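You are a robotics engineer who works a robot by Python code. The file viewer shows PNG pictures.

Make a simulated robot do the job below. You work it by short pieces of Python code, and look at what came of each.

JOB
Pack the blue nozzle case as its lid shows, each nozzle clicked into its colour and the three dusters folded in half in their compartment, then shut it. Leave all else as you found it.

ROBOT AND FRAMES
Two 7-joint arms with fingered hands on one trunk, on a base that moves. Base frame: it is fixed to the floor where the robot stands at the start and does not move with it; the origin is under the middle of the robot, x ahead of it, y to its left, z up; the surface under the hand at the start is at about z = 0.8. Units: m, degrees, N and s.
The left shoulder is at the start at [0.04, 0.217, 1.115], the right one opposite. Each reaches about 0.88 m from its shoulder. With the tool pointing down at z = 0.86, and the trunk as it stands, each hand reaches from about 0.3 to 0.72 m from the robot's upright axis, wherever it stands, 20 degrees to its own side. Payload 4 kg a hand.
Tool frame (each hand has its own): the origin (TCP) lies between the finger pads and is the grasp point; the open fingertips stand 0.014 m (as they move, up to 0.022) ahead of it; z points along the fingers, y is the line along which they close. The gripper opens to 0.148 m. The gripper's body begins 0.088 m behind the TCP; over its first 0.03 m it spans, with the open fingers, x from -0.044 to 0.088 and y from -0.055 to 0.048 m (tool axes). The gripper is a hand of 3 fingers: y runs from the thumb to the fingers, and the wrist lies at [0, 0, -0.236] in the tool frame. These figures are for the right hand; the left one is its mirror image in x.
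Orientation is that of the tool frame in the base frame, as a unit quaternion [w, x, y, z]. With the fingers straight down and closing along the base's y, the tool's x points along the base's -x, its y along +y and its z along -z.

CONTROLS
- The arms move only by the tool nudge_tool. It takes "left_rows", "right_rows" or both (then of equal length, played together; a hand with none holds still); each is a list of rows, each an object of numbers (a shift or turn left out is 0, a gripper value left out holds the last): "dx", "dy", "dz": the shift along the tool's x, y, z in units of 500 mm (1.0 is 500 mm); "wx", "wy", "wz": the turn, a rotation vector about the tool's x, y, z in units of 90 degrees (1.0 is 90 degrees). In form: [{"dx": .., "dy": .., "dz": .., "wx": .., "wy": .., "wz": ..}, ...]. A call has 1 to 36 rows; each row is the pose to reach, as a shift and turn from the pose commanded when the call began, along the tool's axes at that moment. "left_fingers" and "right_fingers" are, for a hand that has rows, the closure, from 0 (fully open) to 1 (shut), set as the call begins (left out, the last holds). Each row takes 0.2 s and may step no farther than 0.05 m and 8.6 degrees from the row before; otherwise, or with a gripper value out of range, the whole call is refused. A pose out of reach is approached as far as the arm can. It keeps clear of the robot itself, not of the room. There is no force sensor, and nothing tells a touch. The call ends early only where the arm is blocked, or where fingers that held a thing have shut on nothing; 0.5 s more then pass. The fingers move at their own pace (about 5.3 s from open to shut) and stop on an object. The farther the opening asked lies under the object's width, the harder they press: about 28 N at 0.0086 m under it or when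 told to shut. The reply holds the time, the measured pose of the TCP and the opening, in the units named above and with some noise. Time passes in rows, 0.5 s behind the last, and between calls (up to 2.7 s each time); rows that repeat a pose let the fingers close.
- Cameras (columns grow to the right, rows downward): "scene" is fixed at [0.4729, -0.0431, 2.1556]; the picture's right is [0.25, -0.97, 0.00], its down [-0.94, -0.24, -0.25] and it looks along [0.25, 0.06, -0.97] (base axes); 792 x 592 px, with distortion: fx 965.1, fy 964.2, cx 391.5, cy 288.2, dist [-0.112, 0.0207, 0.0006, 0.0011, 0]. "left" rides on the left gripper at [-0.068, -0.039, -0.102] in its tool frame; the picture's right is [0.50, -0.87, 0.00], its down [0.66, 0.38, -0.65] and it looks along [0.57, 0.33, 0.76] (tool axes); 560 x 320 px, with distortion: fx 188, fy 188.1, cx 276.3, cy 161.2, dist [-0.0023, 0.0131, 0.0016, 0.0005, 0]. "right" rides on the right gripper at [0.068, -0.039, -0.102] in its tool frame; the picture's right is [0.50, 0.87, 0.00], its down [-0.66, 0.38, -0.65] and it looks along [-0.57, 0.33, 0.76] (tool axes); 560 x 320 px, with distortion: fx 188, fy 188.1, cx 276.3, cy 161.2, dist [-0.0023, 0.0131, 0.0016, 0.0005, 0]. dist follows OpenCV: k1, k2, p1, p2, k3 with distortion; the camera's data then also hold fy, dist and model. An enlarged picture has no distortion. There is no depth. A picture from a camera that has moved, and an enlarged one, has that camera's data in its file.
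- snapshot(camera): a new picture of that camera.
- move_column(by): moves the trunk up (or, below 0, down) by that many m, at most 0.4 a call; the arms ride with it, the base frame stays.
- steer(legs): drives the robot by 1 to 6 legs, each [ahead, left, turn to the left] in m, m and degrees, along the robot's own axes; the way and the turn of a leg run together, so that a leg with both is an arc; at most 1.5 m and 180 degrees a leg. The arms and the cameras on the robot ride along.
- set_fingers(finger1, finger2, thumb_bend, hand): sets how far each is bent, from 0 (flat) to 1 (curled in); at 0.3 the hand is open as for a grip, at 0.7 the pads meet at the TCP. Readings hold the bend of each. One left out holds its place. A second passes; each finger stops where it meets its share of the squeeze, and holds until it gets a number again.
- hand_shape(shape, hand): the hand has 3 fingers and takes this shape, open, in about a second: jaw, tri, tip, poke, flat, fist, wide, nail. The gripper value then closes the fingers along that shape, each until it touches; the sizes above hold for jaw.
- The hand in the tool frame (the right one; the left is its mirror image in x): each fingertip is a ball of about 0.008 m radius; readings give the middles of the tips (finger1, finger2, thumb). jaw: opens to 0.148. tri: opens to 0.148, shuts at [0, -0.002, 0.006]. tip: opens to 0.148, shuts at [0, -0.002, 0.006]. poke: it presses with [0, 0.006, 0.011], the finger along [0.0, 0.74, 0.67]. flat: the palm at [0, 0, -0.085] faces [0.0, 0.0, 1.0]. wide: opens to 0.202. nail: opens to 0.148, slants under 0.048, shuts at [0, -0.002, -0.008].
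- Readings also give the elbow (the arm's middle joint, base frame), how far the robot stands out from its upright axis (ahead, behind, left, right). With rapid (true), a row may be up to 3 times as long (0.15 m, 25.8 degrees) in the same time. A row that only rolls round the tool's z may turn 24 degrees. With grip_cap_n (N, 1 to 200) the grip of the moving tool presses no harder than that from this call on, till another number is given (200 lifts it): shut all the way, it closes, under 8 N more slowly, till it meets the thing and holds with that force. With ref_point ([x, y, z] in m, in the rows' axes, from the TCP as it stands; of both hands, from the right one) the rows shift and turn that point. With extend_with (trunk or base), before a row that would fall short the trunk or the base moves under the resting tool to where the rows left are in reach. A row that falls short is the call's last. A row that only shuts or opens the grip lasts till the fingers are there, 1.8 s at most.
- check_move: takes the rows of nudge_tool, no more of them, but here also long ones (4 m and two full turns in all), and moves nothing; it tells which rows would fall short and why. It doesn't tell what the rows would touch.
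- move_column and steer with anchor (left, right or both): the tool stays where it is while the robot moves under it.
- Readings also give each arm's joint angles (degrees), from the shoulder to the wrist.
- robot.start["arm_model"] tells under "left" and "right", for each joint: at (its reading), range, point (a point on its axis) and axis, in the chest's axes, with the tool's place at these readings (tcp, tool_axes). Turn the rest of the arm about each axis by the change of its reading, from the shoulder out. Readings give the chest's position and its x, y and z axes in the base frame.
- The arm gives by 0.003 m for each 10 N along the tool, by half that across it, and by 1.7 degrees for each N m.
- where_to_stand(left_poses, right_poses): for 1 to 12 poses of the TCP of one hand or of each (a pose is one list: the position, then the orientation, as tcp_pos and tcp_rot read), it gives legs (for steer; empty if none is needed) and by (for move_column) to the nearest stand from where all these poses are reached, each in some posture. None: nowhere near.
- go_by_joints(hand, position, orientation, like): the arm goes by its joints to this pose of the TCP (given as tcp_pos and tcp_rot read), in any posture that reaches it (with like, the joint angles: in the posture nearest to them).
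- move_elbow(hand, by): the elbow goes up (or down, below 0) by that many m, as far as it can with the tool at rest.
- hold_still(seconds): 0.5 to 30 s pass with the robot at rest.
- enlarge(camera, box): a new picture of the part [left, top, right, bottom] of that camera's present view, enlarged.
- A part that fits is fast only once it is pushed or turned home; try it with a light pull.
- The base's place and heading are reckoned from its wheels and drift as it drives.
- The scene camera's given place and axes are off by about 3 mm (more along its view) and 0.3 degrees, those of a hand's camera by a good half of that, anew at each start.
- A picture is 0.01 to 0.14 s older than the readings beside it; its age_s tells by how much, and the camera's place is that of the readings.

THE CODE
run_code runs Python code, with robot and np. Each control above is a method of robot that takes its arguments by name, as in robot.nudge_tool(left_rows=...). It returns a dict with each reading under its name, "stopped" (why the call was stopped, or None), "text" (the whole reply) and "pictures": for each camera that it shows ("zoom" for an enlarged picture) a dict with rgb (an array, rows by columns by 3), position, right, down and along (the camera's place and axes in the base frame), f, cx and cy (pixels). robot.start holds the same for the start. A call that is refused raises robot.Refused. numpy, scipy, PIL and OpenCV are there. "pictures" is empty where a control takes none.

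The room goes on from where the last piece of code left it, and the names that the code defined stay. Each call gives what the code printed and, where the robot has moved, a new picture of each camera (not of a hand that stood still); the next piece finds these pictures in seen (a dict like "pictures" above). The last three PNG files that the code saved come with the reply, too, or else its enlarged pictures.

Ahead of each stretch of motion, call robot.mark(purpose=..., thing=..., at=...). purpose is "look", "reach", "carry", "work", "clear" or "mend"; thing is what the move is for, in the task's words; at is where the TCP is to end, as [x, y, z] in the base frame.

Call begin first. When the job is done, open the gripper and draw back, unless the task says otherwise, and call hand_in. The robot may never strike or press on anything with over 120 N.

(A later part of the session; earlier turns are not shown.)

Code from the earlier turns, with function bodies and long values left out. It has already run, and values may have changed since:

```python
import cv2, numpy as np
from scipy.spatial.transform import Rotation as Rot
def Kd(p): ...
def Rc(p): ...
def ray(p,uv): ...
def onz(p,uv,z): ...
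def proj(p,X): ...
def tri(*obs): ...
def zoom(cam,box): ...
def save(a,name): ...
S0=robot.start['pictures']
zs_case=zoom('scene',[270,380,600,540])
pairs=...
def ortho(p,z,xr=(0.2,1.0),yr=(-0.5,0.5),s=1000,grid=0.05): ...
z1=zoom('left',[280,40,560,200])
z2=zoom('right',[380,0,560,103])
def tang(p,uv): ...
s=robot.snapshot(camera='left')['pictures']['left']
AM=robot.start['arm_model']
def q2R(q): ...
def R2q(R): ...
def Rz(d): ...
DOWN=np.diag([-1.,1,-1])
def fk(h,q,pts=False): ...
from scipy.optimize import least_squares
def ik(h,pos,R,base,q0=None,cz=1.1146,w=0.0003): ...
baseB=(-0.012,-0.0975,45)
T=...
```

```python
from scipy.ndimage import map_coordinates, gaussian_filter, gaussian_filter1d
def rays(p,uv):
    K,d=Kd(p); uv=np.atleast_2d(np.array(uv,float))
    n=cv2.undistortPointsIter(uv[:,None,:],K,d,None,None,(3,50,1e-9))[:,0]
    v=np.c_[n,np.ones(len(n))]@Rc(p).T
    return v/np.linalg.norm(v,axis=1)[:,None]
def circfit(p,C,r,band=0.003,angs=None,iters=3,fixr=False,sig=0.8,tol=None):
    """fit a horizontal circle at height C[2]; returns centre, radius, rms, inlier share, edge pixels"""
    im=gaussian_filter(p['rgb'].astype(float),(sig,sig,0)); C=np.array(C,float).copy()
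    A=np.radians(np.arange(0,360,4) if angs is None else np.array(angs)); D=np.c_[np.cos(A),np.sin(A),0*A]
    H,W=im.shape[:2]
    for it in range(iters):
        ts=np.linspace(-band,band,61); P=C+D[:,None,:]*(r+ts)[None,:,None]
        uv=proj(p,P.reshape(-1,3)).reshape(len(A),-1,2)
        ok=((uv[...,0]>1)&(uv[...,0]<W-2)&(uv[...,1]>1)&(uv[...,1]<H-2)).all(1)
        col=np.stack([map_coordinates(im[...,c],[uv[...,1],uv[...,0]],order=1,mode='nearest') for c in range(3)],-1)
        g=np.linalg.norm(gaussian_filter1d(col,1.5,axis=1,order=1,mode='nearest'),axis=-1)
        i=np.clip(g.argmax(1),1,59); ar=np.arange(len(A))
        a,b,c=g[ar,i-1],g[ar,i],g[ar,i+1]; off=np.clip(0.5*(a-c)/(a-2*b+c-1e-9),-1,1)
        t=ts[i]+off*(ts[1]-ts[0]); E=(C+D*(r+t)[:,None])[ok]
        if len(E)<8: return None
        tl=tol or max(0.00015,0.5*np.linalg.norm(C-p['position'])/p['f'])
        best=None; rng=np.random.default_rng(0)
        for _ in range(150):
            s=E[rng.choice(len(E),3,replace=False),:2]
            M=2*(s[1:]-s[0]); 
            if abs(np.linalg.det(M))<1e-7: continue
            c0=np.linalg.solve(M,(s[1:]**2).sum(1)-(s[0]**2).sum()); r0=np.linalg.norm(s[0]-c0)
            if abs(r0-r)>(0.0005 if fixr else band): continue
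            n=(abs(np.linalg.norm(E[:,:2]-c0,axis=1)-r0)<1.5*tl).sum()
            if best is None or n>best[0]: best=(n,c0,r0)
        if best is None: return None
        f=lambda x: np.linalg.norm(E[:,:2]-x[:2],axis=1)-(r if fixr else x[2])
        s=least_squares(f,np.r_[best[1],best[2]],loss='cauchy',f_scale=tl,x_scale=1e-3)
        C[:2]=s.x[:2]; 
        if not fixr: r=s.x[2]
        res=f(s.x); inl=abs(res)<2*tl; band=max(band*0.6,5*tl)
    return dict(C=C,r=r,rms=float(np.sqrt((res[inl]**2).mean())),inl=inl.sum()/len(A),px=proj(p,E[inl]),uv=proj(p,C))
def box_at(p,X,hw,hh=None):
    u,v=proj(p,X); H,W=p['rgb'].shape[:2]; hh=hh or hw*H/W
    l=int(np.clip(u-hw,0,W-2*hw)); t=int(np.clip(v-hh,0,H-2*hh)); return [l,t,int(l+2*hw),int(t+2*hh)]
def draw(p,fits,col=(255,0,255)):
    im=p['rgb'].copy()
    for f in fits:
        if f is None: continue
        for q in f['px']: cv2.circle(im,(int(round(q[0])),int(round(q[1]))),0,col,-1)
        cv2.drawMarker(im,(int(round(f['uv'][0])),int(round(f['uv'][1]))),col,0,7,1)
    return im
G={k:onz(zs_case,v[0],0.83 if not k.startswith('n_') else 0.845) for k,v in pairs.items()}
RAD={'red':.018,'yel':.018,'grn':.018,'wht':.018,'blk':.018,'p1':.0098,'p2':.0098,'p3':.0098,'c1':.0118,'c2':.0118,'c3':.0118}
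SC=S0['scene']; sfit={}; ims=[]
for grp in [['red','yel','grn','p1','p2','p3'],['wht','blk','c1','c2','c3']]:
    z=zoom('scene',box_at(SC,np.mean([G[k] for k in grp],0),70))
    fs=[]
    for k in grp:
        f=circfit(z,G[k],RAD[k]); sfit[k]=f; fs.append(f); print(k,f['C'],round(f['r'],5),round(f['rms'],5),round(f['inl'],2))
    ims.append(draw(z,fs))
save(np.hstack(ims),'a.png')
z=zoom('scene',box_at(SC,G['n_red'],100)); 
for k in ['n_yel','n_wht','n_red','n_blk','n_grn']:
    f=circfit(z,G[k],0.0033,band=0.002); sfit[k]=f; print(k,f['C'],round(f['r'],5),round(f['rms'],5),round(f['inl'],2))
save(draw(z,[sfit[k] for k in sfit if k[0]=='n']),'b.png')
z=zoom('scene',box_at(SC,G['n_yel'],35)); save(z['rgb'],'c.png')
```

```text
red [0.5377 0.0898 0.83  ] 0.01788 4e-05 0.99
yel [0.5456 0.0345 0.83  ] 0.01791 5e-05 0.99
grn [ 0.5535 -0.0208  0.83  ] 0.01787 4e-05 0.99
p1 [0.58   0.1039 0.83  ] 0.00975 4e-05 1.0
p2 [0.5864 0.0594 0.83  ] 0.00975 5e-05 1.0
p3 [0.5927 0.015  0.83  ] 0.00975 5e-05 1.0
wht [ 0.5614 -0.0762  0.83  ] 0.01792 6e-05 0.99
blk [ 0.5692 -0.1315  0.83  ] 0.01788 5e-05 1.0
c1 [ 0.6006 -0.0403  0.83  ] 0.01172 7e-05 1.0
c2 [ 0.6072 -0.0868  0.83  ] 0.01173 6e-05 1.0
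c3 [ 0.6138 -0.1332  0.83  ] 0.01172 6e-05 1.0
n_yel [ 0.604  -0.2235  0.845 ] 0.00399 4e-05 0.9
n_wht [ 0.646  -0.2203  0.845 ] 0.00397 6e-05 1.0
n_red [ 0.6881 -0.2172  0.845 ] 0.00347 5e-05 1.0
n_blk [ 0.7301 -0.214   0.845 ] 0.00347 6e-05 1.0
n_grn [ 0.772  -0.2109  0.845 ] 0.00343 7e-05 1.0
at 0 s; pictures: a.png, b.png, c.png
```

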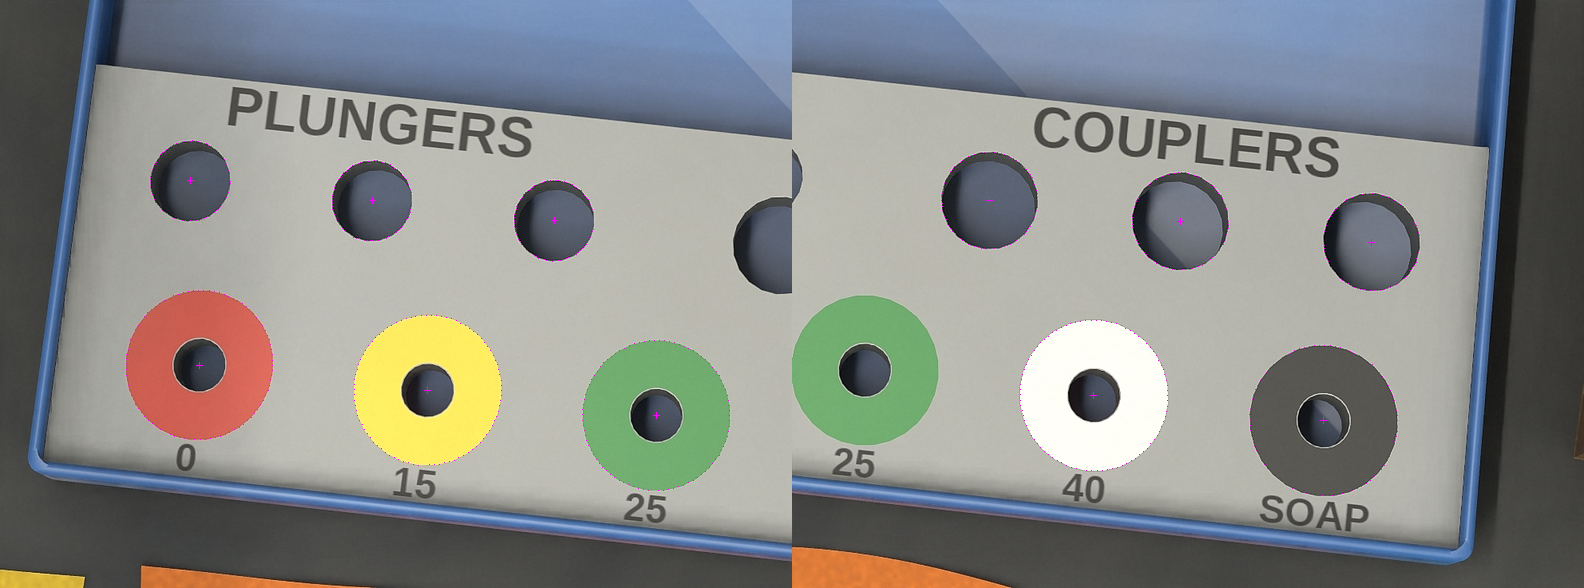

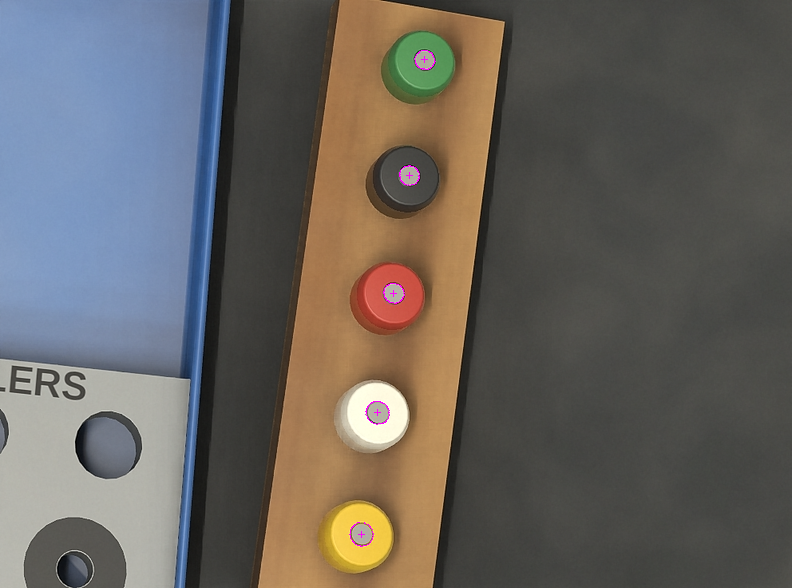

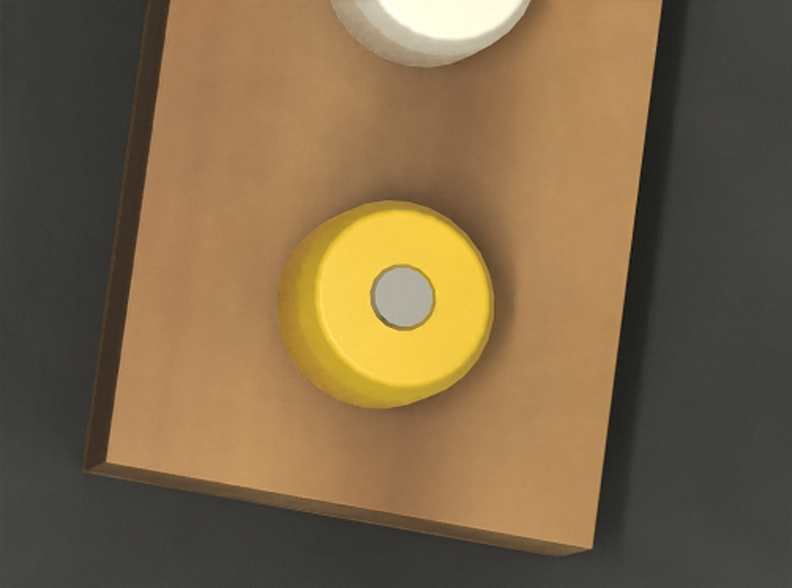

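```python
PX={'cA':(210,436.5),'cB':(168,267),'cR':(644,524.5),'pA':(148,450.5),'pB':(160.5,324.5),'pC':(220,304.5)}
zr=zoom('right',[310,150,410,250])
RP={'cA':(340,105),'cB':(266,254),'pB':(313,218),'pC':(228,221)}
for k in RP: print(k,tri((SC,PX[k]),(zr,RP[k])))
print('pA',tri((SC,PX['pA']),(S0['left'],(183,51))))
ims=[]
for k in PX:
    X=onz(SC,PX[k],0.85 if k[0]=='p' else 0.847)
    z=zoom('scene',box_at(SC,X,50))
    f=circfit(z,X,0.0035 if k[0]=='p' else 0.0055,band=0.0025); sfit[k]=f; print(k,f['C'],round(f['r'],5),round(f['rms'],5),round(f['inl'],2))
    f2=circfit(z,f['C'],0.0083 if k[0]=='p' else 0.0103,band=0.0015); print('   outer',f2['C'],round(f2['r'],5),round(f2['rms'],5),round(f2['inl'],2))
    u,v=f['uv'].astype(int); im=np.pad(draw(z,[f,f2]),((150,150),(150,150),(0,0))); ims.append(im[v+20:v+320,u+20:u+320])
save(np.vstack([np.hstack(ims[:3]),np.hstack(ims[3:])]),'a.png')
# hand camera observations
OBS=[]   # dict(cam, stand, pic pose, key, uv)
def addobs(cam,stand,p,key,uv): 
    o,v=ray(p,uv); OBS.append(dict(cam=cam,stand=stand,key=key,o=o,R=Rc(p),n=(Rc(p).T@v)))
for k,f in sfit.items():
    v=f['C']-SC['position']; v/=np.linalg.norm(v); OBS.append(dict(cam='scene',stand=-1,key=k,o=SC['position'].copy(),R=Rc(SC),n=Rc(SC).T@v))
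z=zoom('right',[228,105,358,185]); fs=[]
for k in RAD:
    f=circfit(z,G[k],RAD[k],band=0.004 if RAD[k]>0.015 else 0.003); fs.append(f); print(k,f['C'],round(f['r'],5),round(f['rms'],5),round(f['inl'],2)); addobs('right',0,z,k,f['uv'])
save(cv2.resize(draw(z,fs),None,fx=2,fy=2,interpolation=cv2.INTER_NEAREST),'b.png')
```

```text
cA (array([0.5434, 0.2289, 0.8439]), [0.001, 0.001])
cB (array([0.7579, 0.3576, 0.8425]), [0.0003, 0.0003])
pB (array([0.6753, 0.3409, 0.8466]), [0.0011, 0.0011])
pC (array([0.7236, 0.2677, 0.8467]), [0.0012, 0.0012])
pA (array([0.5022, 0.3005, 0.8653]), [0.0001, 0.0001])
cA [0.5417 0.2288 0.847 ] 0.0059 3e-05 1.0
   outer [0.5417 0.2288 0.847 ] 0.00981 3e-05 1.0
cB [0.7564 0.3583 0.847 ] 0.00591 2e-05 1.0
   outer [0.7561 0.3579 0.847 ] 0.01095 4e-05 0.76
cR [ 0.5715 -0.3647  0.847 ] 0.00593 2e-05 1.0
   outer [ 0.5714 -0.3644  0.847 ] 0.01097 3e-05 0.9
pA [0.5023 0.3053 0.85  ] 0.00391 2e-05 1.0
   outer [0.5023 0.305  0.85  ] 0.00901 3e-05 1.0
pB [0.6739 0.3412 0.85  ] 0.00392 3e-05 1.0
   outer [0.6737 0.3409 0.85  ] 0.009 3e-05 1.0
pC [0.7219 0.2676 0.85  ] 0.00393 3e-05 1.0
   outer [0.7216 0.2673 0.85  ] 0.00901 3e-05 1.0
red [0.5391 0.0881 0.83  ] 0.01753 0.00016 0.99
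yel [0.5467 0.0335 0.83  ] 0.01767 0.00016 0.94
grn [ 0.5545 -0.0212  0.83  ] 0.01756 0.0001 0.94
wht [ 0.5622 -0.0759  0.83  ] 0.01768 0.00013 0.98
blk [ 0.57   -0.1306  0.83  ] 0.01755 0.00011 1.0
p1 [0.5806 0.1016 0.83  ] 0.00942 0.00017 1.0
p2 [0.5869 0.0578 0.83  ] 0.00944 0.00012 1.0
p3 [0.5931 0.0139 0.83  ] 0.00943 0.00014 1.0
c1 [ 0.6008 -0.0408  0.83  ] 0.01142 0.00012 1.0
c2 [ 0.6072 -0.0866  0.83  ] 0.01144 0.00014 1.0
c3 [ 0.6137 -0.1324  0.83  ] 0.01143 0.00011 1.0
at 0 s; pictures: a.png, b.png
```

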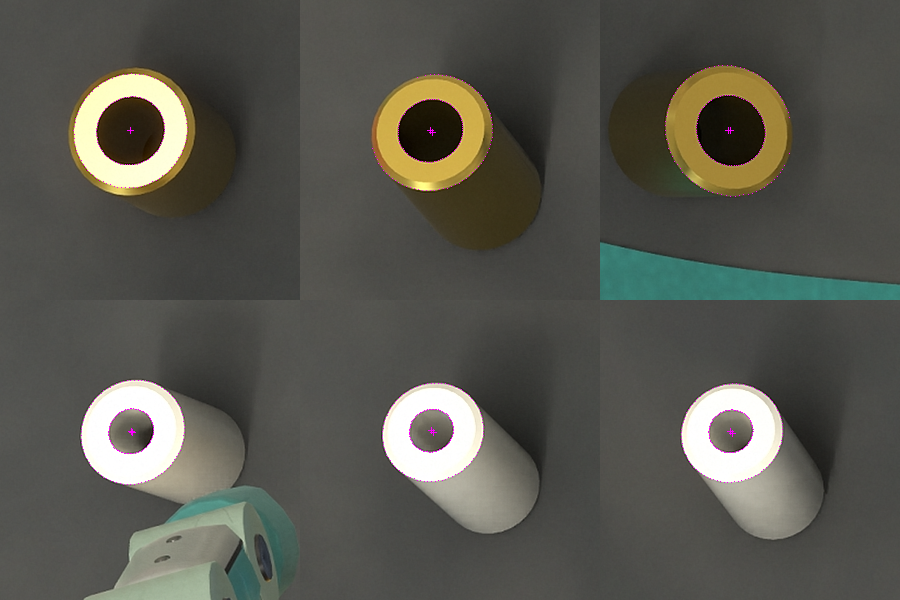

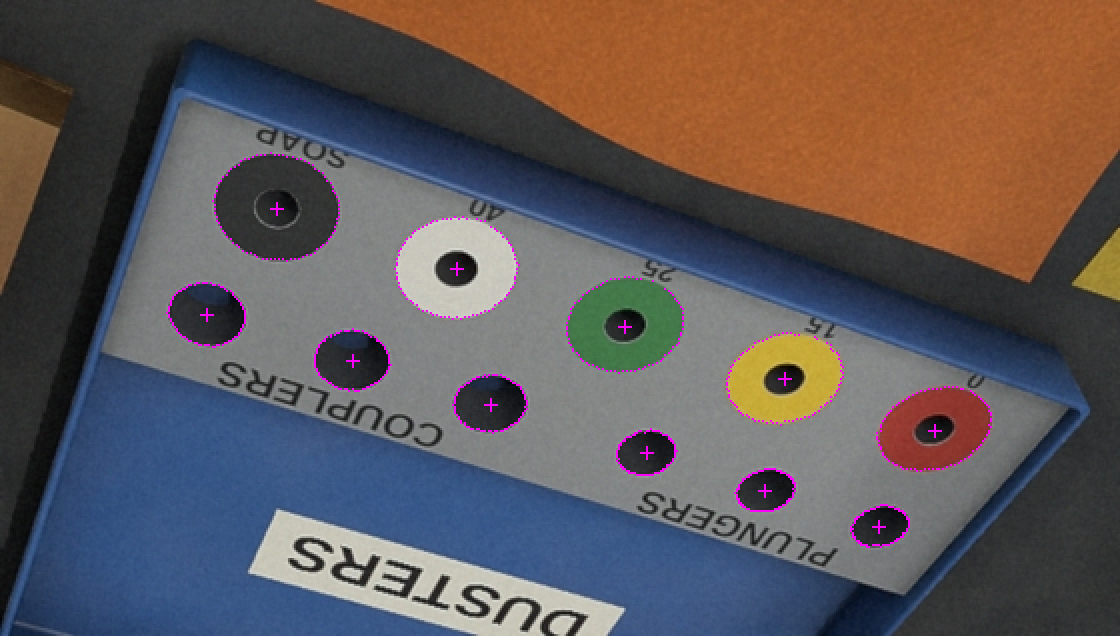

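```python
def show(r,hs=('left','right')):
    print('t',r['time_s'],'stopped',r['stopped'],'base',r['robot x, y, heading'],'chest',r['chest position'])
    for h in hs:
        R=q2R(r[h+'_tcp_rot']); 
        print(h,np.array(r[h+'_tcp_pos']),'z-axis',R[:,2].round(3),'yaw %.1f'%np.degrees(np.arctan2(-R[0,1],R[1,1])),'open',r[h+'_opening'],'q',r[h+'_joint angles'],'elbow',r[h+'_elbow'])
robot.mark(purpose='reach',thing='nozzles',at=[0.604,-0.2235,0.90])
r=robot.steer(legs=[[-0.015,-0.102,0],[0,0,45]])
print(r['text']); LAST=r
```

```text
time_s: 3.0
left_tcp_pos: [0.1612, 0.3147, 1.1022]
left_tcp_rot: [0.001, -0.368, 0.93, -0.002]
left_opening: 0.1478
left_shape: jaw
left_bend: [0.3, 0.3, 0.3]
left_fingertips: [[-0.0708, 0.0404, 0.0056], [0.0708, 0.0411, 0.0062], [-0.0002, -0.0821, 0.0054]]
left_joint angles: [118.9, 39.7, -86.4, 107.7, -108.5, 129.7, -65.0]
left_elbow: [-0.089, 0.415, 1.262]
right_tcp_pos: [0.4044, 0.0664, 1.0937]
right_tcp_rot: [-0.001, -0.37, 0.929, -0.001]
right_opening: 0.1478
right_shape: jaw
right_bend: [0.3, 0.3, 0.3]
right_fingertips: [[0.0712, 0.0406, 0.0058], [-0.0713, 0.041, 0.0065], [-0.0002, -0.0815, 0.0064]]
right_joint angles: [111.9, 37.0, -78.5, 107.0, -117.1, 137.3, 113.7]
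right_elbow: [0.505, -0.179, 1.236]
trunk travel left (down, up): [-0.286, 0.22]
robot x, y, heading: [-0.0128, -0.1021, 43.2]
stands out: [0.51, 0.28, 0.49, 0.48]
chest position: [-0.0124, -0.0981, 1.1146]
chest axes: [[0.7263, 0.6874, -0.0043], [-0.6874, 0.7263, -0.0009], [0.0025, 0.0036, 1.0]]
at 3 s; pictures: scene, right, left
```

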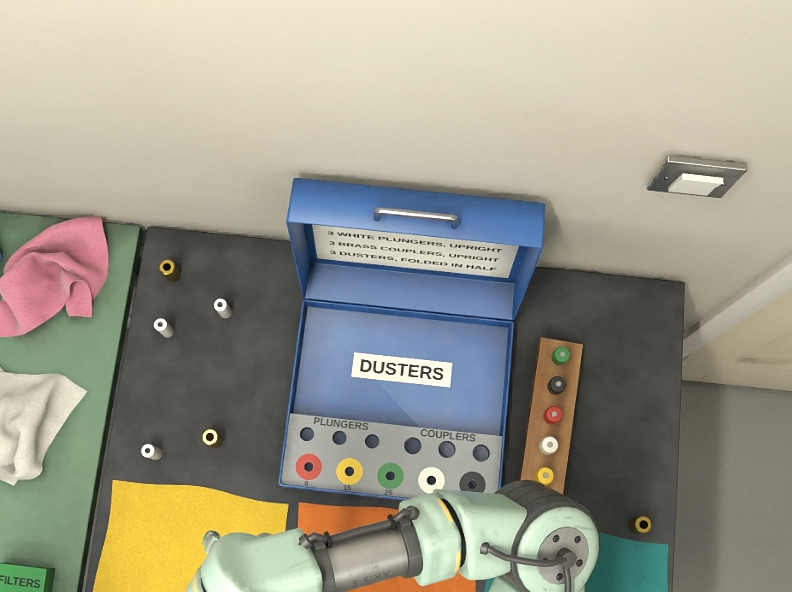

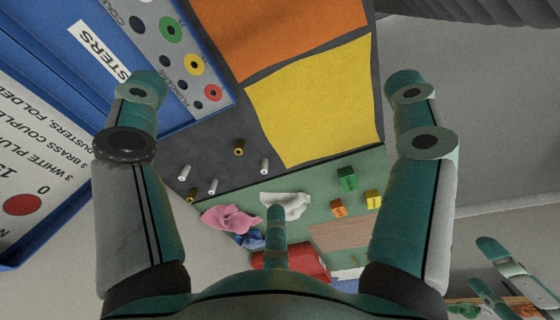

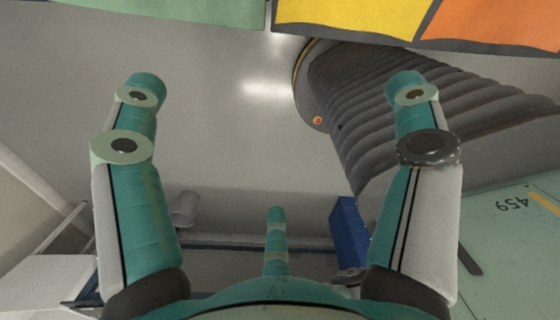

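```python
for i in range(4):
    r=robot.snapshot(camera='right'); p=r['pictures']['right']
    print(list(r.keys())[:6],p['position'],p['along'],p['right'])
print(r['text'])
z=zoom('right',[110,0,250,115]); fs=[]
for k in ['red','yel','grn','p1','p2','p3','c1']:
    f=circfit(z,np.r_[sfit[k]['C'][:2],0.826],RAD[k],band=0.007); fs.append(f); print(k,f['C'],round(f['r'],5),round(f['rms'],5),round(f['inl'],2),(f['C']-sfit[k]['C'])[:2])
save(cv2.resize(draw(z,fs),None,fx=2,fy=2,interpolation=cv2.INTER_NEAREST),'b.png')
z2=zoom('right',[0,90,140,290]); save(np.rot90(z2['rgb'],-1),'c.png')
```

```text
['stopped', 'text', 'taken', 'pictures'] [ 0.3821 -0.0084  1.1962] [ 0.1873  0.6236 -0.759 ] [-0.9579  0.2872 -0.0005]
['stopped', 'text', 'taken', 'pictures'] [ 0.3821 -0.0084  1.1962] [ 0.1873  0.6236 -0.759 ] [-0.9579  0.2872 -0.0005]
['stopped', 'text', 'taken', 'pictures'] [ 0.3821 -0.0084  1.1962] [ 0.1873  0.6236 -0.759 ] [-0.9579  0.2872 -0.0005]
['stopped', 'text', 'taken', 'pictures'] [ 0.3821 -0.0084  1.1962] [ 0.1873  0.6236 -0.759 ] [-0.9579  0.2872 -0.0005]
taken
red [0.5423 0.0888 0.826 ] 0.01772 0.00012 0.98 [ 0.0046 -0.0011]
yel [0.5497 0.0336 0.826 ] 0.01786 0.0001 0.94 [ 0.0041 -0.0009]
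grn [ 0.557  -0.0217  0.826 ] 0.01782 9e-05 0.94 [ 0.0035 -0.0009]
p1 [0.5845 0.1023 0.826 ] 0.00957 0.00012 1.0 [ 0.0044 -0.0016]
p2 [0.5903 0.058  0.826 ] 0.00959 0.00012 1.0 [ 0.004  -0.0015]
p3 [0.5963 0.0136 0.826 ] 0.00962 9e-05 1.0 [ 0.0036 -0.0013]
c1 [ 0.6037 -0.0416  0.826 ] 0.01161 9e-05 1.0 [ 0.0031 -0.0013]
at 3 s; pictures: b.png, c.png
```

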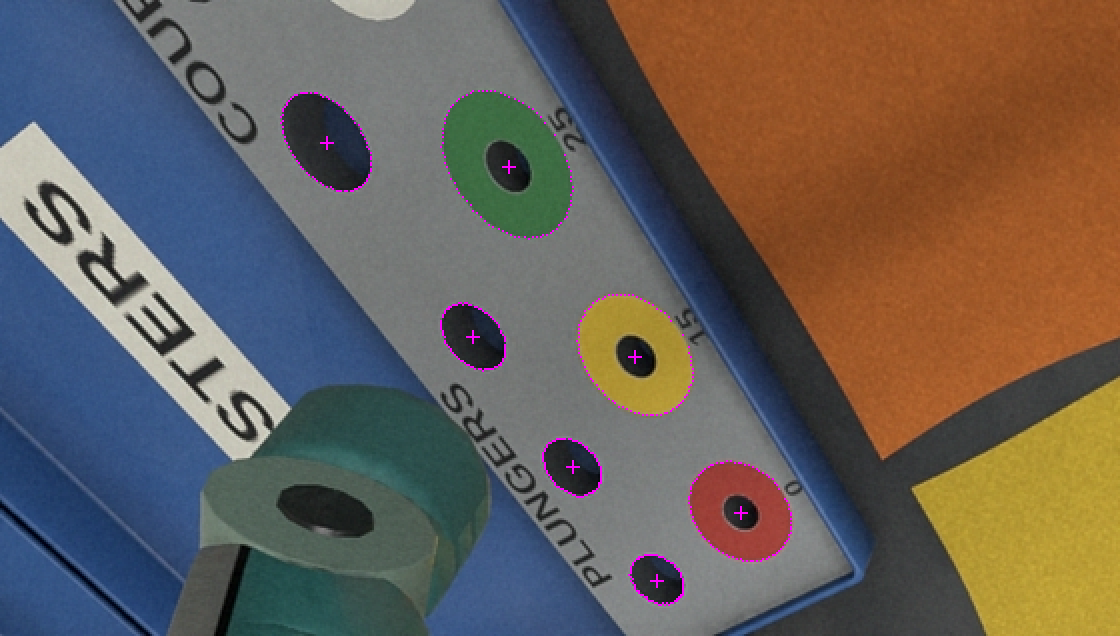

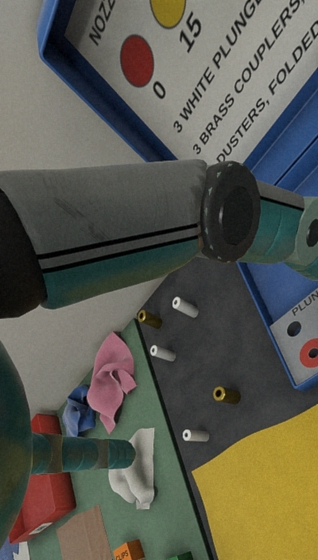

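```python
for k,f in zip(['red','yel','grn','p1','p2','p3','c1'],fs): addobs('right',1,z,k,f['uv'])
from scipy.spatial.transform import Slerp
CMD={}
def meas(h,r=None):
    r=r or LAST; return np.array(r[h+'_tcp_pos'],float),q2R(r[h+'_tcp_rot'])
def sync(*hs):
    for h in hs or ('left','right'): CMD[h]=meas(h)
sync()
def path(p0,R0,wps,v=0.2,w=35,blend=0.03,n=None,ease=True):
    """wps: list of (pos,R|None). Rounded corners, eased speed. Returns list of (pos,R), one for each row."""
    P=[np.array(p0,float)];Rs=[R0]
    for p,R in wps: P.append(np.array(p,float)); Rs.append(Rs[-1] if R is None else R)
    seg=[max(np.linalg.norm(P[i+1]-P[i])/v,np.degrees(Rot.from_matrix(Rs[i].T@Rs[i+1]).magnitude())/w,1e-4) for i in range(len(P)-1)]
    T=np.r_[0,np.cumsum(seg)]; sl=Slerp(T,Rot.from_matrix(np.array(Rs))); P=np.array(P)
    def pos(t):
        x=np.array([np.interp(t,T,P[:,k]) for k in range(3)])
        for i in range(1,len(P)-1):
            b=min(blend/v,seg[i-1]/2,seg[i]/2)
            if abs(t-T[i])<b:
                s=(t-T[i]+b)/(2*b); A=P[i]+(P[i-1]-P[i])*b/seg[i-1]; B=P[i]+(P[i+1]-P[i])*b/seg[i]
                x=(1-s)**2*A+2*s*(1-s)*P[i]+s*s*B
        return x
    if n is None: n=int(np.ceil(T[-1]/0.2))+(2 if ease and T[-1]>0.2 else 0)
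    n=max(n,1)
    wgt=np.ones(n)
    if ease and n>=3:
        wgt=np.minimum(1,np.minimum(np.arange(n)+0.7,n-np.arange(n)-0.5)/2.0)
    ts=np.cumsum(wgt)/wgt.sum()*T[-1]; ts[-1]=T[-1]
    return [(pos(t),sl(min(t,T[-1])).as_matrix()) for t in ts]
def torows(h,poses):
    p0,R0=CMD[h]; rows=[]
    for p,R in poses:
        d=R0.T@(p-p0)/0.5; w=np.degrees(Rot.from_matrix(R0.T@R).as_rotvec())/90
        rows.append(dict(dx=float(d[0]),dy=float(d[1]),dz=float(d[2]),wx=float(w[0]),wy=float(w[1]),wz=float(w[2])))
    return rows
def clos(op): return float(np.clip(1-op/0.148,0,1))
def play(poses,op=None,quiet=False,**kw):
    """poses: {hand: [(p,R)..]}; op: {hand: opening}"""
    global LAST
    n=max(len(v) for v in poses.values()); a={}
    for h,v in poses.items():
        v=list(v)+[v[-1]]*(n-len(v)); a[h+'_rows']=torows(h,v)
        if op and op.get(h) is not None: a[h+'_fingers']=clos(op[h])
    r=robot.nudge_tool(**a,**kw); LAST=r
    for h,v in poses.items():
        CMD[h]=v[-1]; p,R=meas(h)
        if not quiet: print(h,'t',r['time_s'],'rows',n,'at',p,'err mm',((p-CMD[h][0])*1000).round(1),'deg',np.degrees(Rot.from_matrix(R@CMD[h][1].T).as_rotvec()).round(2),'open',r[h+'_opening'],'q',np.round(r[h+'_joint angles']),'chest z',r['chest position'][2])
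    if r['stopped']: print('STOPPED:',r['stopped'])
    return r
def go(h,wps,op=None,hold=0,cap=None,**kw):
    ps=path(*CMD[h],wps,**kw); ps+= [ps[-1]]*hold
    return play({h:ps},{h:op},**({'grip_cap_n':cap} if cap else {}))
def chk(h,wps,**kw):
    r=robot.check_move(**{h+'_rows':torows(h,path(*CMD[h],wps,**kw))}); print(r['text'])
RN=Rz(34)@DOWN
chk('right',[((0.606,-0.2235,0.90),RN),((0.775,-0.21,0.9),RN),((0.775,-0.21,0.835),RN)])
robot.mark(purpose='reach',thing='yellow nozzle',at=[0.606,-0.2235,0.90])
r=go('right',[((0.606,-0.2235,0.90),RN)],op=0.05)
print(r['text'])
```

```text
every row is in reach
right fingertips at the last pose, as now bent (base frame): [[0.693, -0.217, 0.83], [0.811, -0.138, 0.83], [0.82, -0.28, 0.83]]
right t 6.9 rows 13 at [ 0.6052 -0.2252  0.9009] err mm [-0.8 -1.7  0.9] deg [-0.29  0.15 -0.06] open 0.0496 q [  94.   86.  -90.  106. -127.  115.   81.] chest z 1.1146
time_s: 6.9
left_tcp_pos: [0.1627, 0.3131, 1.1026]
left_tcp_rot: [-0.001, -0.368, 0.93, 0.0]
left_opening: 0.1478
left_shape: jaw
left_bend: [0.3, 0.3, 0.3]
left_fingertips: [[-0.0708, 0.0404, 0.0056], [0.0708, 0.0411, 0.0062], [-0.0002, -0.0821, 0.0054]]
left_joint angles: [118.9, 39.7, -86.6, 107.5, -108.6, 129.7, -65.2]
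left_elbow: [-0.089, 0.415, 1.262]
right_tcp_pos: [0.6052, -0.2252, 0.9009]
right_tcp_rot: [-0.002, -0.292, 0.957, -0.002]
right_opening: 0.0496
right_shape: jaw
right_bend: [0.57, 0.56, 0.57]
right_fingertips: [[0.0289, 0.0164, 0.0059], [-0.0286, 0.0163, 0.0061], [0.0006, -0.0333, 0.0059]]
right_joint angles: [93.9, 86.5, -89.7, 106.1, -127.1, 115.4, 80.8]
right_elbow: [0.45, -0.459, 1.119]
right joints allow a turn about the tool's z of: [90.0, -250.0]
trunk travel left (down, up): [-0.286, 0.22]
robot x, y, heading: [-0.0128, -0.1021, 43.2]
stands out: [0.51, 0.28, 0.49, 0.64]
chest position: [-0.0115, -0.1004, 1.1146]
chest axes: [[0.7265, 0.6871, -0.0035], [-0.6871, 0.7265, 0.0012], [0.0033, 0.0015, 1.0]]
at 7 s; pictures: scene, right
```

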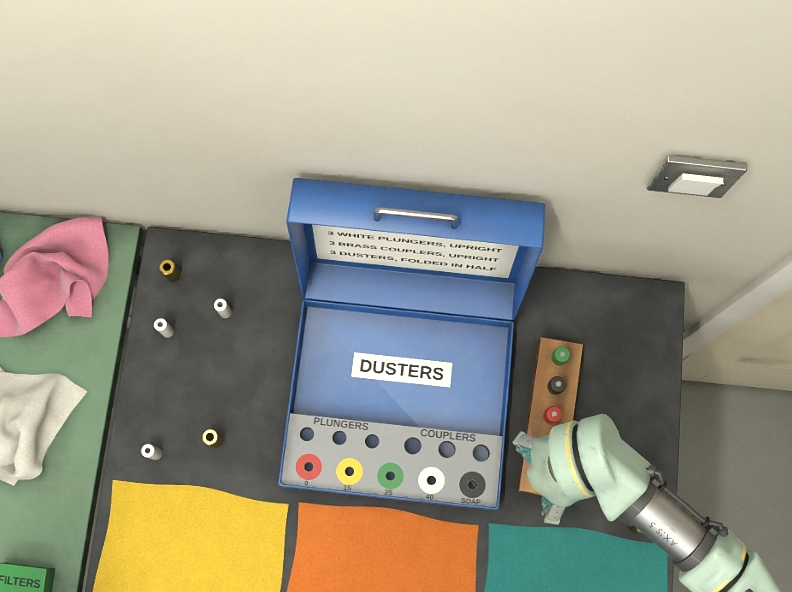

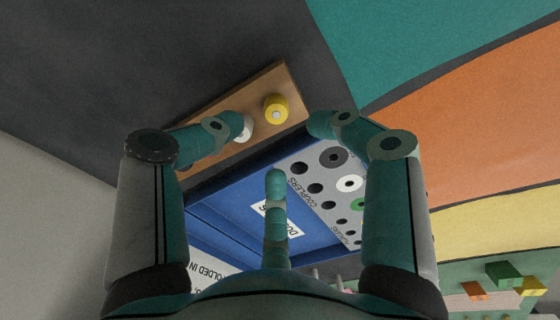

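```python
def hz(cam,X,hw=47):
    p=robot.snapshot(camera=cam)['pictures'][cam]; return zoom(cam,box_at(p,X,hw))
def big(im,k=2): return cv2.resize(im,None,fx=k,fy=k,interpolation=cv2.INTER_NEAREST)
z=zoom('right',[270,135,380,225]); fs=[]
for k in ['blk','wht','c3','c2','c1']:
    f=circfit(z,np.r_[sfit[k]['C'][:2]+[0.003,-0.001],0.825],RAD[k],band=0.005); fs.append(f); print(k,f['C'],round(f['r'],5),round(f['rms'],5),round(f['inl'],2),(f['C']-sfit[k]['C'])[:2]); addobs('right',1,z,k,f['uv'])
save(big(draw(z,fs)),'a.png')
z=zoom('right',[235,75,325,135]); zN=z
f=circfit(z,onz(seen['right'],(276.5,114),0.843),0.004,band=0.002); print(f['C'],f['r'],f['rms'],f['inl'])
save(big(draw(z,[f])),'b.png'); print(z['rgb'].shape)
```

```text
blk [ 0.5728 -0.1322  0.825 ] 0.01784 7e-05 1.0 [ 0.0036 -0.0007]
wht [ 0.5655 -0.0768  0.825 ] 0.01793 8e-05 0.99 [ 0.0041 -0.0006]
c3 [ 0.6174 -0.1348  0.825 ] 0.01163 8e-05 1.0 [ 0.0036 -0.0016]
c2 [ 0.6112 -0.0884  0.825 ] 0.01163 8e-05 1.0 [ 0.004  -0.0016]
c1 [ 0.6051 -0.042   0.825 ] 0.01159 0.0001 1.0 [ 0.0045 -0.0016]
[ 0.6068 -0.223   0.843 ] 0.003526439540526229 3.361964676956959e-05 1.0
(318, 560, 3)
at 7 s; pictures: a.png, b.png
```

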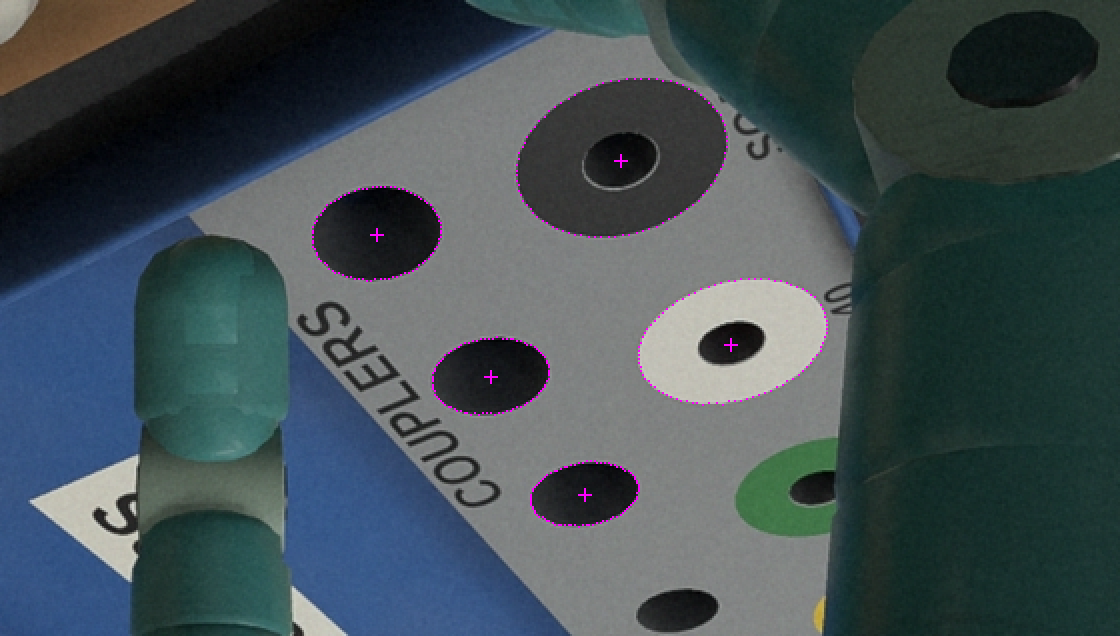

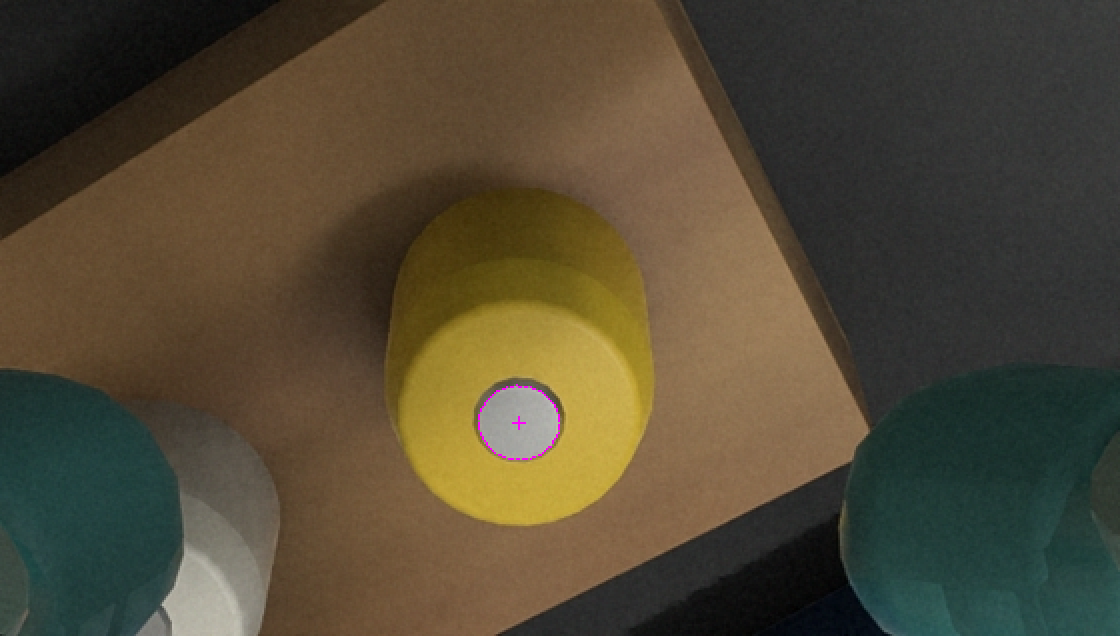

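```python
addobs('right',1,zN,'n_yel',f['uv'])
TRAY=list(RAD)
# tray points in tray axes from the scene fits
c0=sfit['grn']['C']; d=sfit['red']['C']-sfit['blk']['C']; TY=np.degrees(np.arctan2(d[1],d[0]))-90
LOC={k:(Rz(-TY)@(sfit[k]['C']-c0))[:2]*0.224/np.linalg.norm(d) for k in TRAY}
print(TY,{k:(v*1000).round(1) for k,v in LOC.items()})
PRI={}   # priors for free points: key -> (xyz, sigma)
for k in sfit:
    if k not in TRAY: PRI[k]=(sfit[k]['C'].copy(),0.02)
def ba(verbose=True):
    global SOL
    keys=sorted({o['key'] for o in OBS}-set(TRAY)); stands=sorted({o['stand'] for o in OBS}-{-1,0})
    pics={}
    for o in OBS:
        if o['cam']!='scene': o['pic']=pics.setdefault((o['cam'],)+tuple(np.round(o['o'],4)),len(pics))
    idx={};sig=[];n=0
    def add(name,s):
        nonlocal n; idx[name]=slice(n,n+len(s)); sig.extend(s); n+=len(s)
    add('tray',[.02,.02,.02,.05,.002]); add('scene',[.003]*3+[.0052]*3); add('right',[.0017]*3+[.003]*3); add('left',[.0017]*3+[.003]*3)
    for s in stands: add(('st',s),[.015,.015,.03])
    for k in keys: add(k,[PRI[k][1]]*3)
    for i in range(len(pics)): add(('pic',i),[.0004]*3+[.001]*3)
    sig=np.array(sig)
    def pt(x,k):
        if k in TRAY:
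            t=x[idx['tray']]; return np.r_[c0[:2],0.826]+t[:3]+Rz(TY+np.degrees(t[3]))@np.r_[LOC[k]*(1+t[4]),0]
        return PRI[k][0]+x[idx[k]]
    def tostand(x,X,s):
        if s in(-1,0) or ('st',s) not in idx: return X
        t=x[idx[('st',s)]]; return Rz(np.degrees(t[2]))@X+np.r_[t[:2],0]
    def res(y):
        x=y*sig; out=[y]; 
        M={c:(x[idx[c]][:3],Rot.from_rotvec(x[idx[c]][3:]).as_matrix()) for c in('scene','right','left')}
        Pm=[(x[idx[('pic',i)]][:3],Rot.from_rotvec(x[idx[('pic',i)]][3:]).as_matrix()) for i in range(len(pics))]
        cache={}
        for o in OBS:
            kk=(o['key'],o['stand'])
            if kk not in cache: cache[kk]=tostand(x,pt(x,o['key']),o['stand'])
            X=cache[kk]; t,R=M[o['cam']]; oc=o['o']+o['R']@t; Rr=o['R']@R
            if o['cam']!='scene':
                pp,PR=Pm[o['pic']]; oc=oc+pp; Rr=PR@Rr
            v=Rr.T@(X-oc); dist=np.linalg.norm(v); e=np.cross(v/dist,o['n'])*dist
            out.append(e/o.get('s',0.00012 if o['cam']=='scene' else 0.00008+0.0003*dist))
        zs=[pt(x,k)[2] for k in keys if k.startswith('n_')]
        if len(zs)>1: out.append(np.diff(zs)/0.0001)
        for grp in (['cA','cB','cR'],['pA','pB','pC']):
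            zs=[pt(x,k)[2] for k in grp if k in keys]
            if len(zs)>1: out.append(np.diff(zs)/0.0001)
        return np.concatenate(out)
    y0=np.zeros(n)
    if 'SOL' in globals():
        for k,v in idx.items():
            if k in SOL['idx']: y0[v]=SOL['y'][SOL['idx'][k]]
    s=least_squares(res,y0,method='lm',max_nfev=n*6); x=s.x*sig
    cov=np.linalg.inv(s.jac.T@s.jac); sd=np.sqrt(np.diag(cov))*sig
    SOL=dict(idx=idx,y=s.x,x=x,pt=lambda k,st:tostand(x,pt(x,k),st),tostand=lambda X,st:tostand(x,X,st),pics=pics)
    if verbose:
        print('cost',round(2*s.cost,1),'obs',len(OBS))
        for k in ['tray','scene','right','left']+[('st',s_) for s_ in stands]: print(k,(x[idx[k]]*1000).round(2),'+-',(sd[idx[k]]*1000).round(2))
def cor(p,cam):
    """picture with the camera's solved mounting error applied"""
    x=SOL['x'][SOL['idx'][cam]]; R=Rc(p); q=dict(p); q['position']=np.array(p['position'])+R@x[:3]; R=R@Rot.from_rotvec(x[3:]).as_matrix()
    q['right'],q['down'],q['along']=R.T; return q
import time; t=time.time(); ba(); print(time.time()-t)
for k in TRAY+['n_yel','n_wht','n_red','n_blk','n_grn','cR']: print(k,SOL['pt'](k,1))
zc=cor(zN,'right'); N=SOL['pt']('n_yel',1)
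def ring(im,p,C,r,col,k=2):
    A=np.linspace(0,2*np.pi,90); uv=proj(p,np.array(C)+r*np.c_[np.cos(A),np.sin(A),0*A])
    for q in uv: cv2.circle(im,(int(round((q[0]+.5)*k-.5)),int(round((q[1]+.5)*k-.5))),1,col,-1)
im=big(zN['rgb'])
ring(im,zc,N-[0,0,0.001],0.0105,(255,0,255)); ring(im,zc,N-[0,0,0.007],0.012,(0,255,255)); ring(im,zc,N-[0,0,0.021],0.012,(255,0,0))
save(im,'a.png')
```

```text
8.104083788548252 {'red': array([ -0., 112.]), 'yel': array([-0., 56.]), 'grn': array([0., 0.]), 'wht': array([  0., -56.]), 'blk': array([  -0., -112.]), 'p1': array([ 44. , 119.9]), 'p2': array([44., 75.]), 'p3': array([44., 30.]), 'c1': array([ 44., -26.]), 'c2': array([ 44., -73.]), 'c3': array([  44., -120.])}
cost 8.0 obs 46
tray [ 4.95  1.79 -0.28 -0.71  0.03] +- [1.84 1.76 1.63 2.21 1.31]
scene [-0.16 -0.66  2.14  2.92 -0.13  0.67] +- [2.69 2.71 1.89 2.32 2.3  2.18]
right [ 0.13 -0.11 -0.81 -3.27 -2.19 -1.64] +- [1.54 1.52 1.52 1.69 1.93 1.49]
left [-0.  0. -0.  0. -0. -0.] +- [1.7 1.7 1.7 3.  3.  3. ]
('st', 1) [ 0.45  2.97 -9.57] +- [1.31 1.72 1.96]
0.9746847152709961
red [0.544  0.0896 0.8257]
yel [0.5513 0.0341 0.8257]
grn [ 0.5587 -0.0214  0.8257]
wht [ 0.566  -0.077   0.8257]
blk [ 0.5733 -0.1325  0.8257]
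p1 [0.5866 0.1032 0.8257]
p2 [0.5924 0.0586 0.8257]
p3 [0.5983 0.014  0.8257]
c1 [ 0.6057 -0.0415  0.8257]
c2 [ 0.6118 -0.0881  0.8257]
c3 [ 0.6179 -0.1346  0.8257]
n_yel [ 0.6067 -0.2242  0.8461]
n_wht [ 0.6486 -0.2215  0.8461]
n_red [ 0.6906 -0.2189  0.8461]
n_blk [ 0.7326 -0.2162  0.8461]
n_grn [ 0.7745 -0.2134  0.8461]
cR [ 0.5728 -0.3649  0.8476]
at 7 s; pictures: a.png
```

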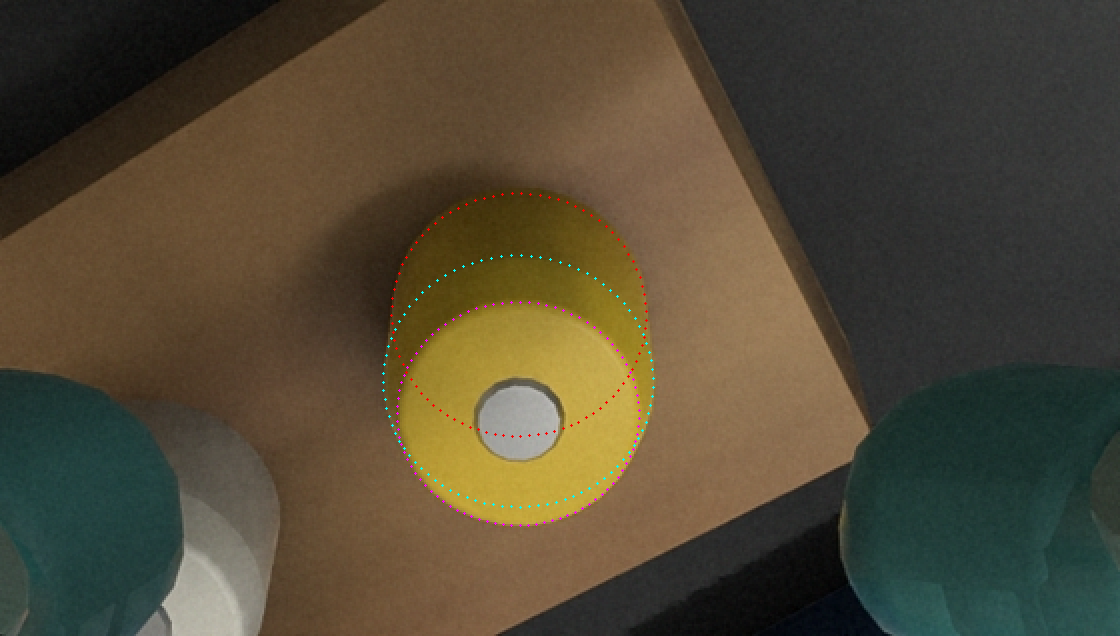

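```python
def sph(im,p,C,r,col,k=2):
    v=np.array(C)-p['position']; d=np.linalg.norm(v); v/=d; a=np.cross(v,[0.3,0.2,1]);a/=np.linalg.norm(a);b=np.cross(v,a)
    A=np.linspace(0,2*np.pi,90); rr=r*np.sqrt(1-(r/d)**2); c=np.array(C)-v*r*r/d
    uv=proj(p,c+rr*(np.cos(A)[:,None]*a+np.sin(A)[:,None]*b))
    for q in uv: cv2.circle(im,(int(round((q[0]+.5)*k-.5)),int(round((q[1]+.5)*k-.5))),1,col,-1)
p,R=meas('right'); tips=[p+R@np.array(t) for t in LAST['right_fingertips']]
ims=[]
for T_ in tips:
    z=hz('right',T_); im=big(z['rgb']); sph(im,z,T_,0.008,(255,255,0)); sph(im,cor(z,'right'),T_,0.008,(255,0,255)); ims.append(im[118:518,360:760])
save(np.hstack(ims),'a.png')
s=seen['right']; print('mount',R.T@(s['position']-p),'\n',R.T@Rc(s))
```

```text
mount [ 0.0679 -0.0394 -0.1022] 
 [[ 0.4988 -0.6552 -0.5674]
 [ 0.8667  0.3771  0.3266]
 [-0.     -0.6546  0.756 ]]
at 7 s; pictures: a.png
```

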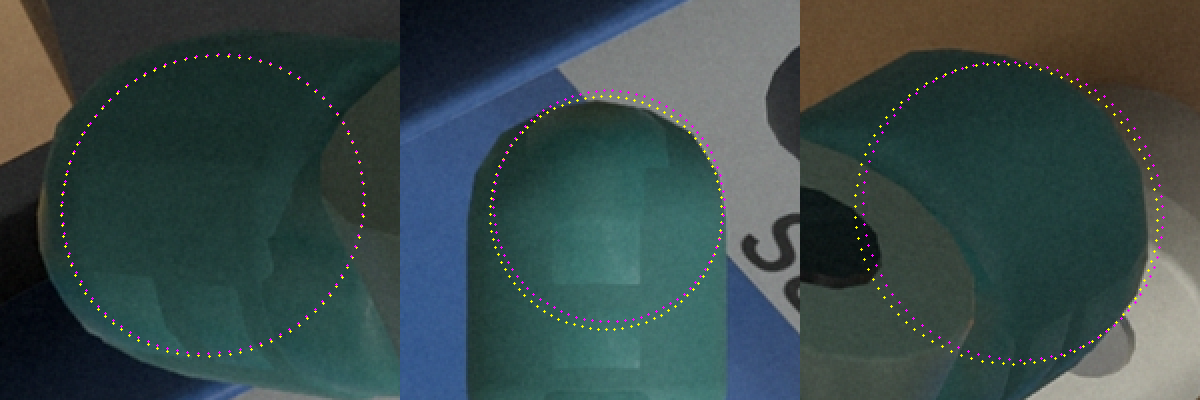

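```python
import inspect
MOUNT={'right':(np.array([0.068,-0.03926,-0.102]),None),'left':(np.array([-0.068,-0.03926,-0.102]),None)}
def nomR(h):
    t=MOUNT[h][0]; rad=np.r_[t[:2],0]/np.linalg.norm(t[:2]); a=np.radians(40.85)
    al=-rad*np.sin(a)+np.array([0,0,np.cos(a)]); dn=-rad*np.cos(a)-np.array([0,0,np.sin(a)]); return np.array([np.cross(dn,al),dn,al]).T
print(nomR('right'),nomR('left'))
TOBS=[]  # (cam, point in nominal camera axes, apparent shift of it (x,y) in m, sigmas)
Xc=nomR('right').T@(np.array([0,0,0.006])-MOUNT['right'][0]); TOBS.append(('right',Xc,np.array([-0.00075,0]),np.array([0.0002,0.0008])))
def ba(verbose=True):
    global SOL
    keys=sorted({o['key'] for o in OBS}-set(TRAY)); stands=sorted({o['stand'] for o in OBS}-{-1,0})
    pics={}
    for o in OBS:
        if o['cam']!='scene': o['pic']=pics.setdefault((o['cam'],)+tuple(np.round(o['o'],4)),len(pics))
    idx={};sig=[];n=0
    def add(name,s):
        nonlocal n; idx[name]=slice(n,n+len(s)); sig.extend(s); n+=len(s)
    add('tray',[.02,.02,.02,.05,.001]); add('scene',[.003]*3+[.0052]*3); add('right',[.0017]*3+[.003]*3); add('left',[.0017]*3+[.003]*3)
    for s in stands: add(('st',s),[.015,.015,.03])
    for k in keys: add(k,[PRI[k][1]]*3)
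    for i in range(len(pics)): add(('pic',i),[.0004]*3+[.001]*3)
    sig=np.array(sig)
    def pt(x,k):
        if k in TRAY:
            t=x[idx['tray']]; return np.r_[c0[:2],0.826]+t[:3]+Rz(TY+np.degrees(t[3]))@np.r_[LOC[k]*(1+t[4]),0]
        return PRI[k][0]+x[idx[k]]
    def tostand(x,X,s):
        if s in(-1,0) or ('st',s) not in idx: return X
        t=x[idx[('st',s)]]; c,s_=np.cos(t[2]),np.sin(t[2]); return np.array([c*X[0]-s_*X[1]+t[0],s_*X[0]+c*X[1]+t[1],X[2]])
    allk=TRAY+keys; ks=sorted({(o['key'],o['stand']) for o in OBS}); ki=np.array([ks.index((o['key'],o['stand'])) for o in OBS])
    Oo=np.array([o['o'] for o in OBS]); OR=np.array([o['R'] for o in OBS]); On=np.array([o['n'] for o in OBS])
    ci=np.array([['scene','right','left'].index(o['cam']) for o in OBS]); pi=np.array([o.get('pic',-1) if o['cam']!='scene' else -1 for o in OBS])
    def res(y):
        x=y*sig; out=[y]
        Mx=np.array([x[idx[c]] for c in('scene','right','left')]); MR=Rot.from_rotvec(Mx[:,3:]).as_matrix()
        Px=np.array([x[idx[('pic',i)]] for i in range(len(pics))]+[np.zeros(6)]); PR=Rot.from_rotvec(Px[:,3:]).as_matrix()
        W={k:pt(x,k) for k in allk}; X=np.array([tostand(x,W[k],s) for k,s in ks])[ki]
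        oc=Oo+np.einsum('nij,nj->ni',OR,Mx[ci,:3])+Px[pi,:3]; Rr=PR[pi]@OR@MR[ci]
        v=np.einsum('nji,nj->ni',Rr,X-oc); dist=np.linalg.norm(v,axis=1); e=np.cross(v,On)
        out.append((e/np.where(ci==0,0.00012,0.00008+0.0003*dist)[:,None]).ravel())
        for c,Xc,sh,sg in TOBS:
            j=['scene','right','left'].index(c); v=MR[j].T@(Xc-Mx[j,:3]); out.append((v[:2]/v[2]*Xc[2]-Xc[:2]-sh)/sg)
        for grp in (['n_yel','n_wht','n_red','n_blk','n_grn'],['cA','cB','cR'],['pA','pB','pC']):
            zs=[W[k][2] for k in grp if k in keys]
            if len(zs)>1: out.append(np.diff(zs)/0.0001)
        return np.concatenate(out)
    y0=np.zeros(n)
    for k,v in idx.items():
        if k in SOL['idx']: y0[v]=SOL['y'][SOL['idx'][k]]
    s=least_squares(res,y0,method='lm',max_nfev=n*6); x=s.x*sig
    cov=np.linalg.inv(s.jac.T@s.jac); sd=np.sqrt(np.diag(cov))*sig
    SOL=dict(idx=idx,y=s.x,x=x,pt=lambda k,st:tostand(x,pt(x,k),st),tostand=lambda X,st:tostand(x,X,st),pics=pics)
    if verbose:
        print('cost',round(2*s.cost,1),'obs',len(OBS))
        for k in ['tray','scene','right','left']+[('st',s_) for s_ in stands]: print(k,(x[idx[k]]*1000).round(2),'+-',(sd[idx[k]]*1000).round(2))
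ba()
N=SOL['pt']('n_yel',1); print(N,SOL['pt']('yel',1))
sync('right')
gp=np.r_[N[:2],N[2]-0.005]
robot.mark(purpose='reach',thing='yellow nozzle',at=gp.tolist())
r=go('right',[(gp+[0,0,0.025],RN),(gp,RN)],op=0.036,v=0.1)
z=hz('right',N); zc=cor(z,'right'); f=circfit(zc,N,0.0035,band=0.0012); print(f['C'],f['r'],f['inl']); im=big(draw(zc,[f])); save(im,'a.png')
```

```text
[[ 0.5    -0.6551 -0.5665]
 [ 0.866   0.3782  0.327 ]
 [-0.     -0.6541  0.7564]] [[ 0.5     0.6551  0.5665]
 [-0.866   0.3782  0.327 ]
 [ 0.     -0.6541  0.7564]]
cost 8.4 obs 46
tray [ 4.32  2.52 -0.37 -0.56 -0.02] +- [1.29 0.9  1.38 2.18 0.87]
scene [-0.35 -0.56  2.24  2.66 -0.66  0.61] +- [2.67 2.68 1.64 2.19 2.09 2.17]
right [ 1.02 -0.32 -0.83 -3.32 -1.98 -1.76] +- [0.32 0.75 1.49 1.67 1.9  1.46]
left [-0.  0. -0. -0.  0. -0.] +- [1.7 1.7 1.7 3.  3.  3. ]
('st', 1) [ 0.13  2.41 -9.55] +- [0.96 1.45 1.96]
[ 0.6058 -0.224   0.846 ] [0.5504 0.0343 0.8256]
right t 8.4 rows 5 at [ 0.6062 -0.223   0.8412] err mm [0.4 1.  0.2] deg [ 0.29 -0.15 -0.06] open 0.0362 q [  86.   86.  -92.  106. -123.  100.   88.] chest z 1.1146
[ 0.6055 -0.2244  0.846 ] 0.0039233931797776015 0.9444444444444444
at 8 s; pictures: scene, right, a.png
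```

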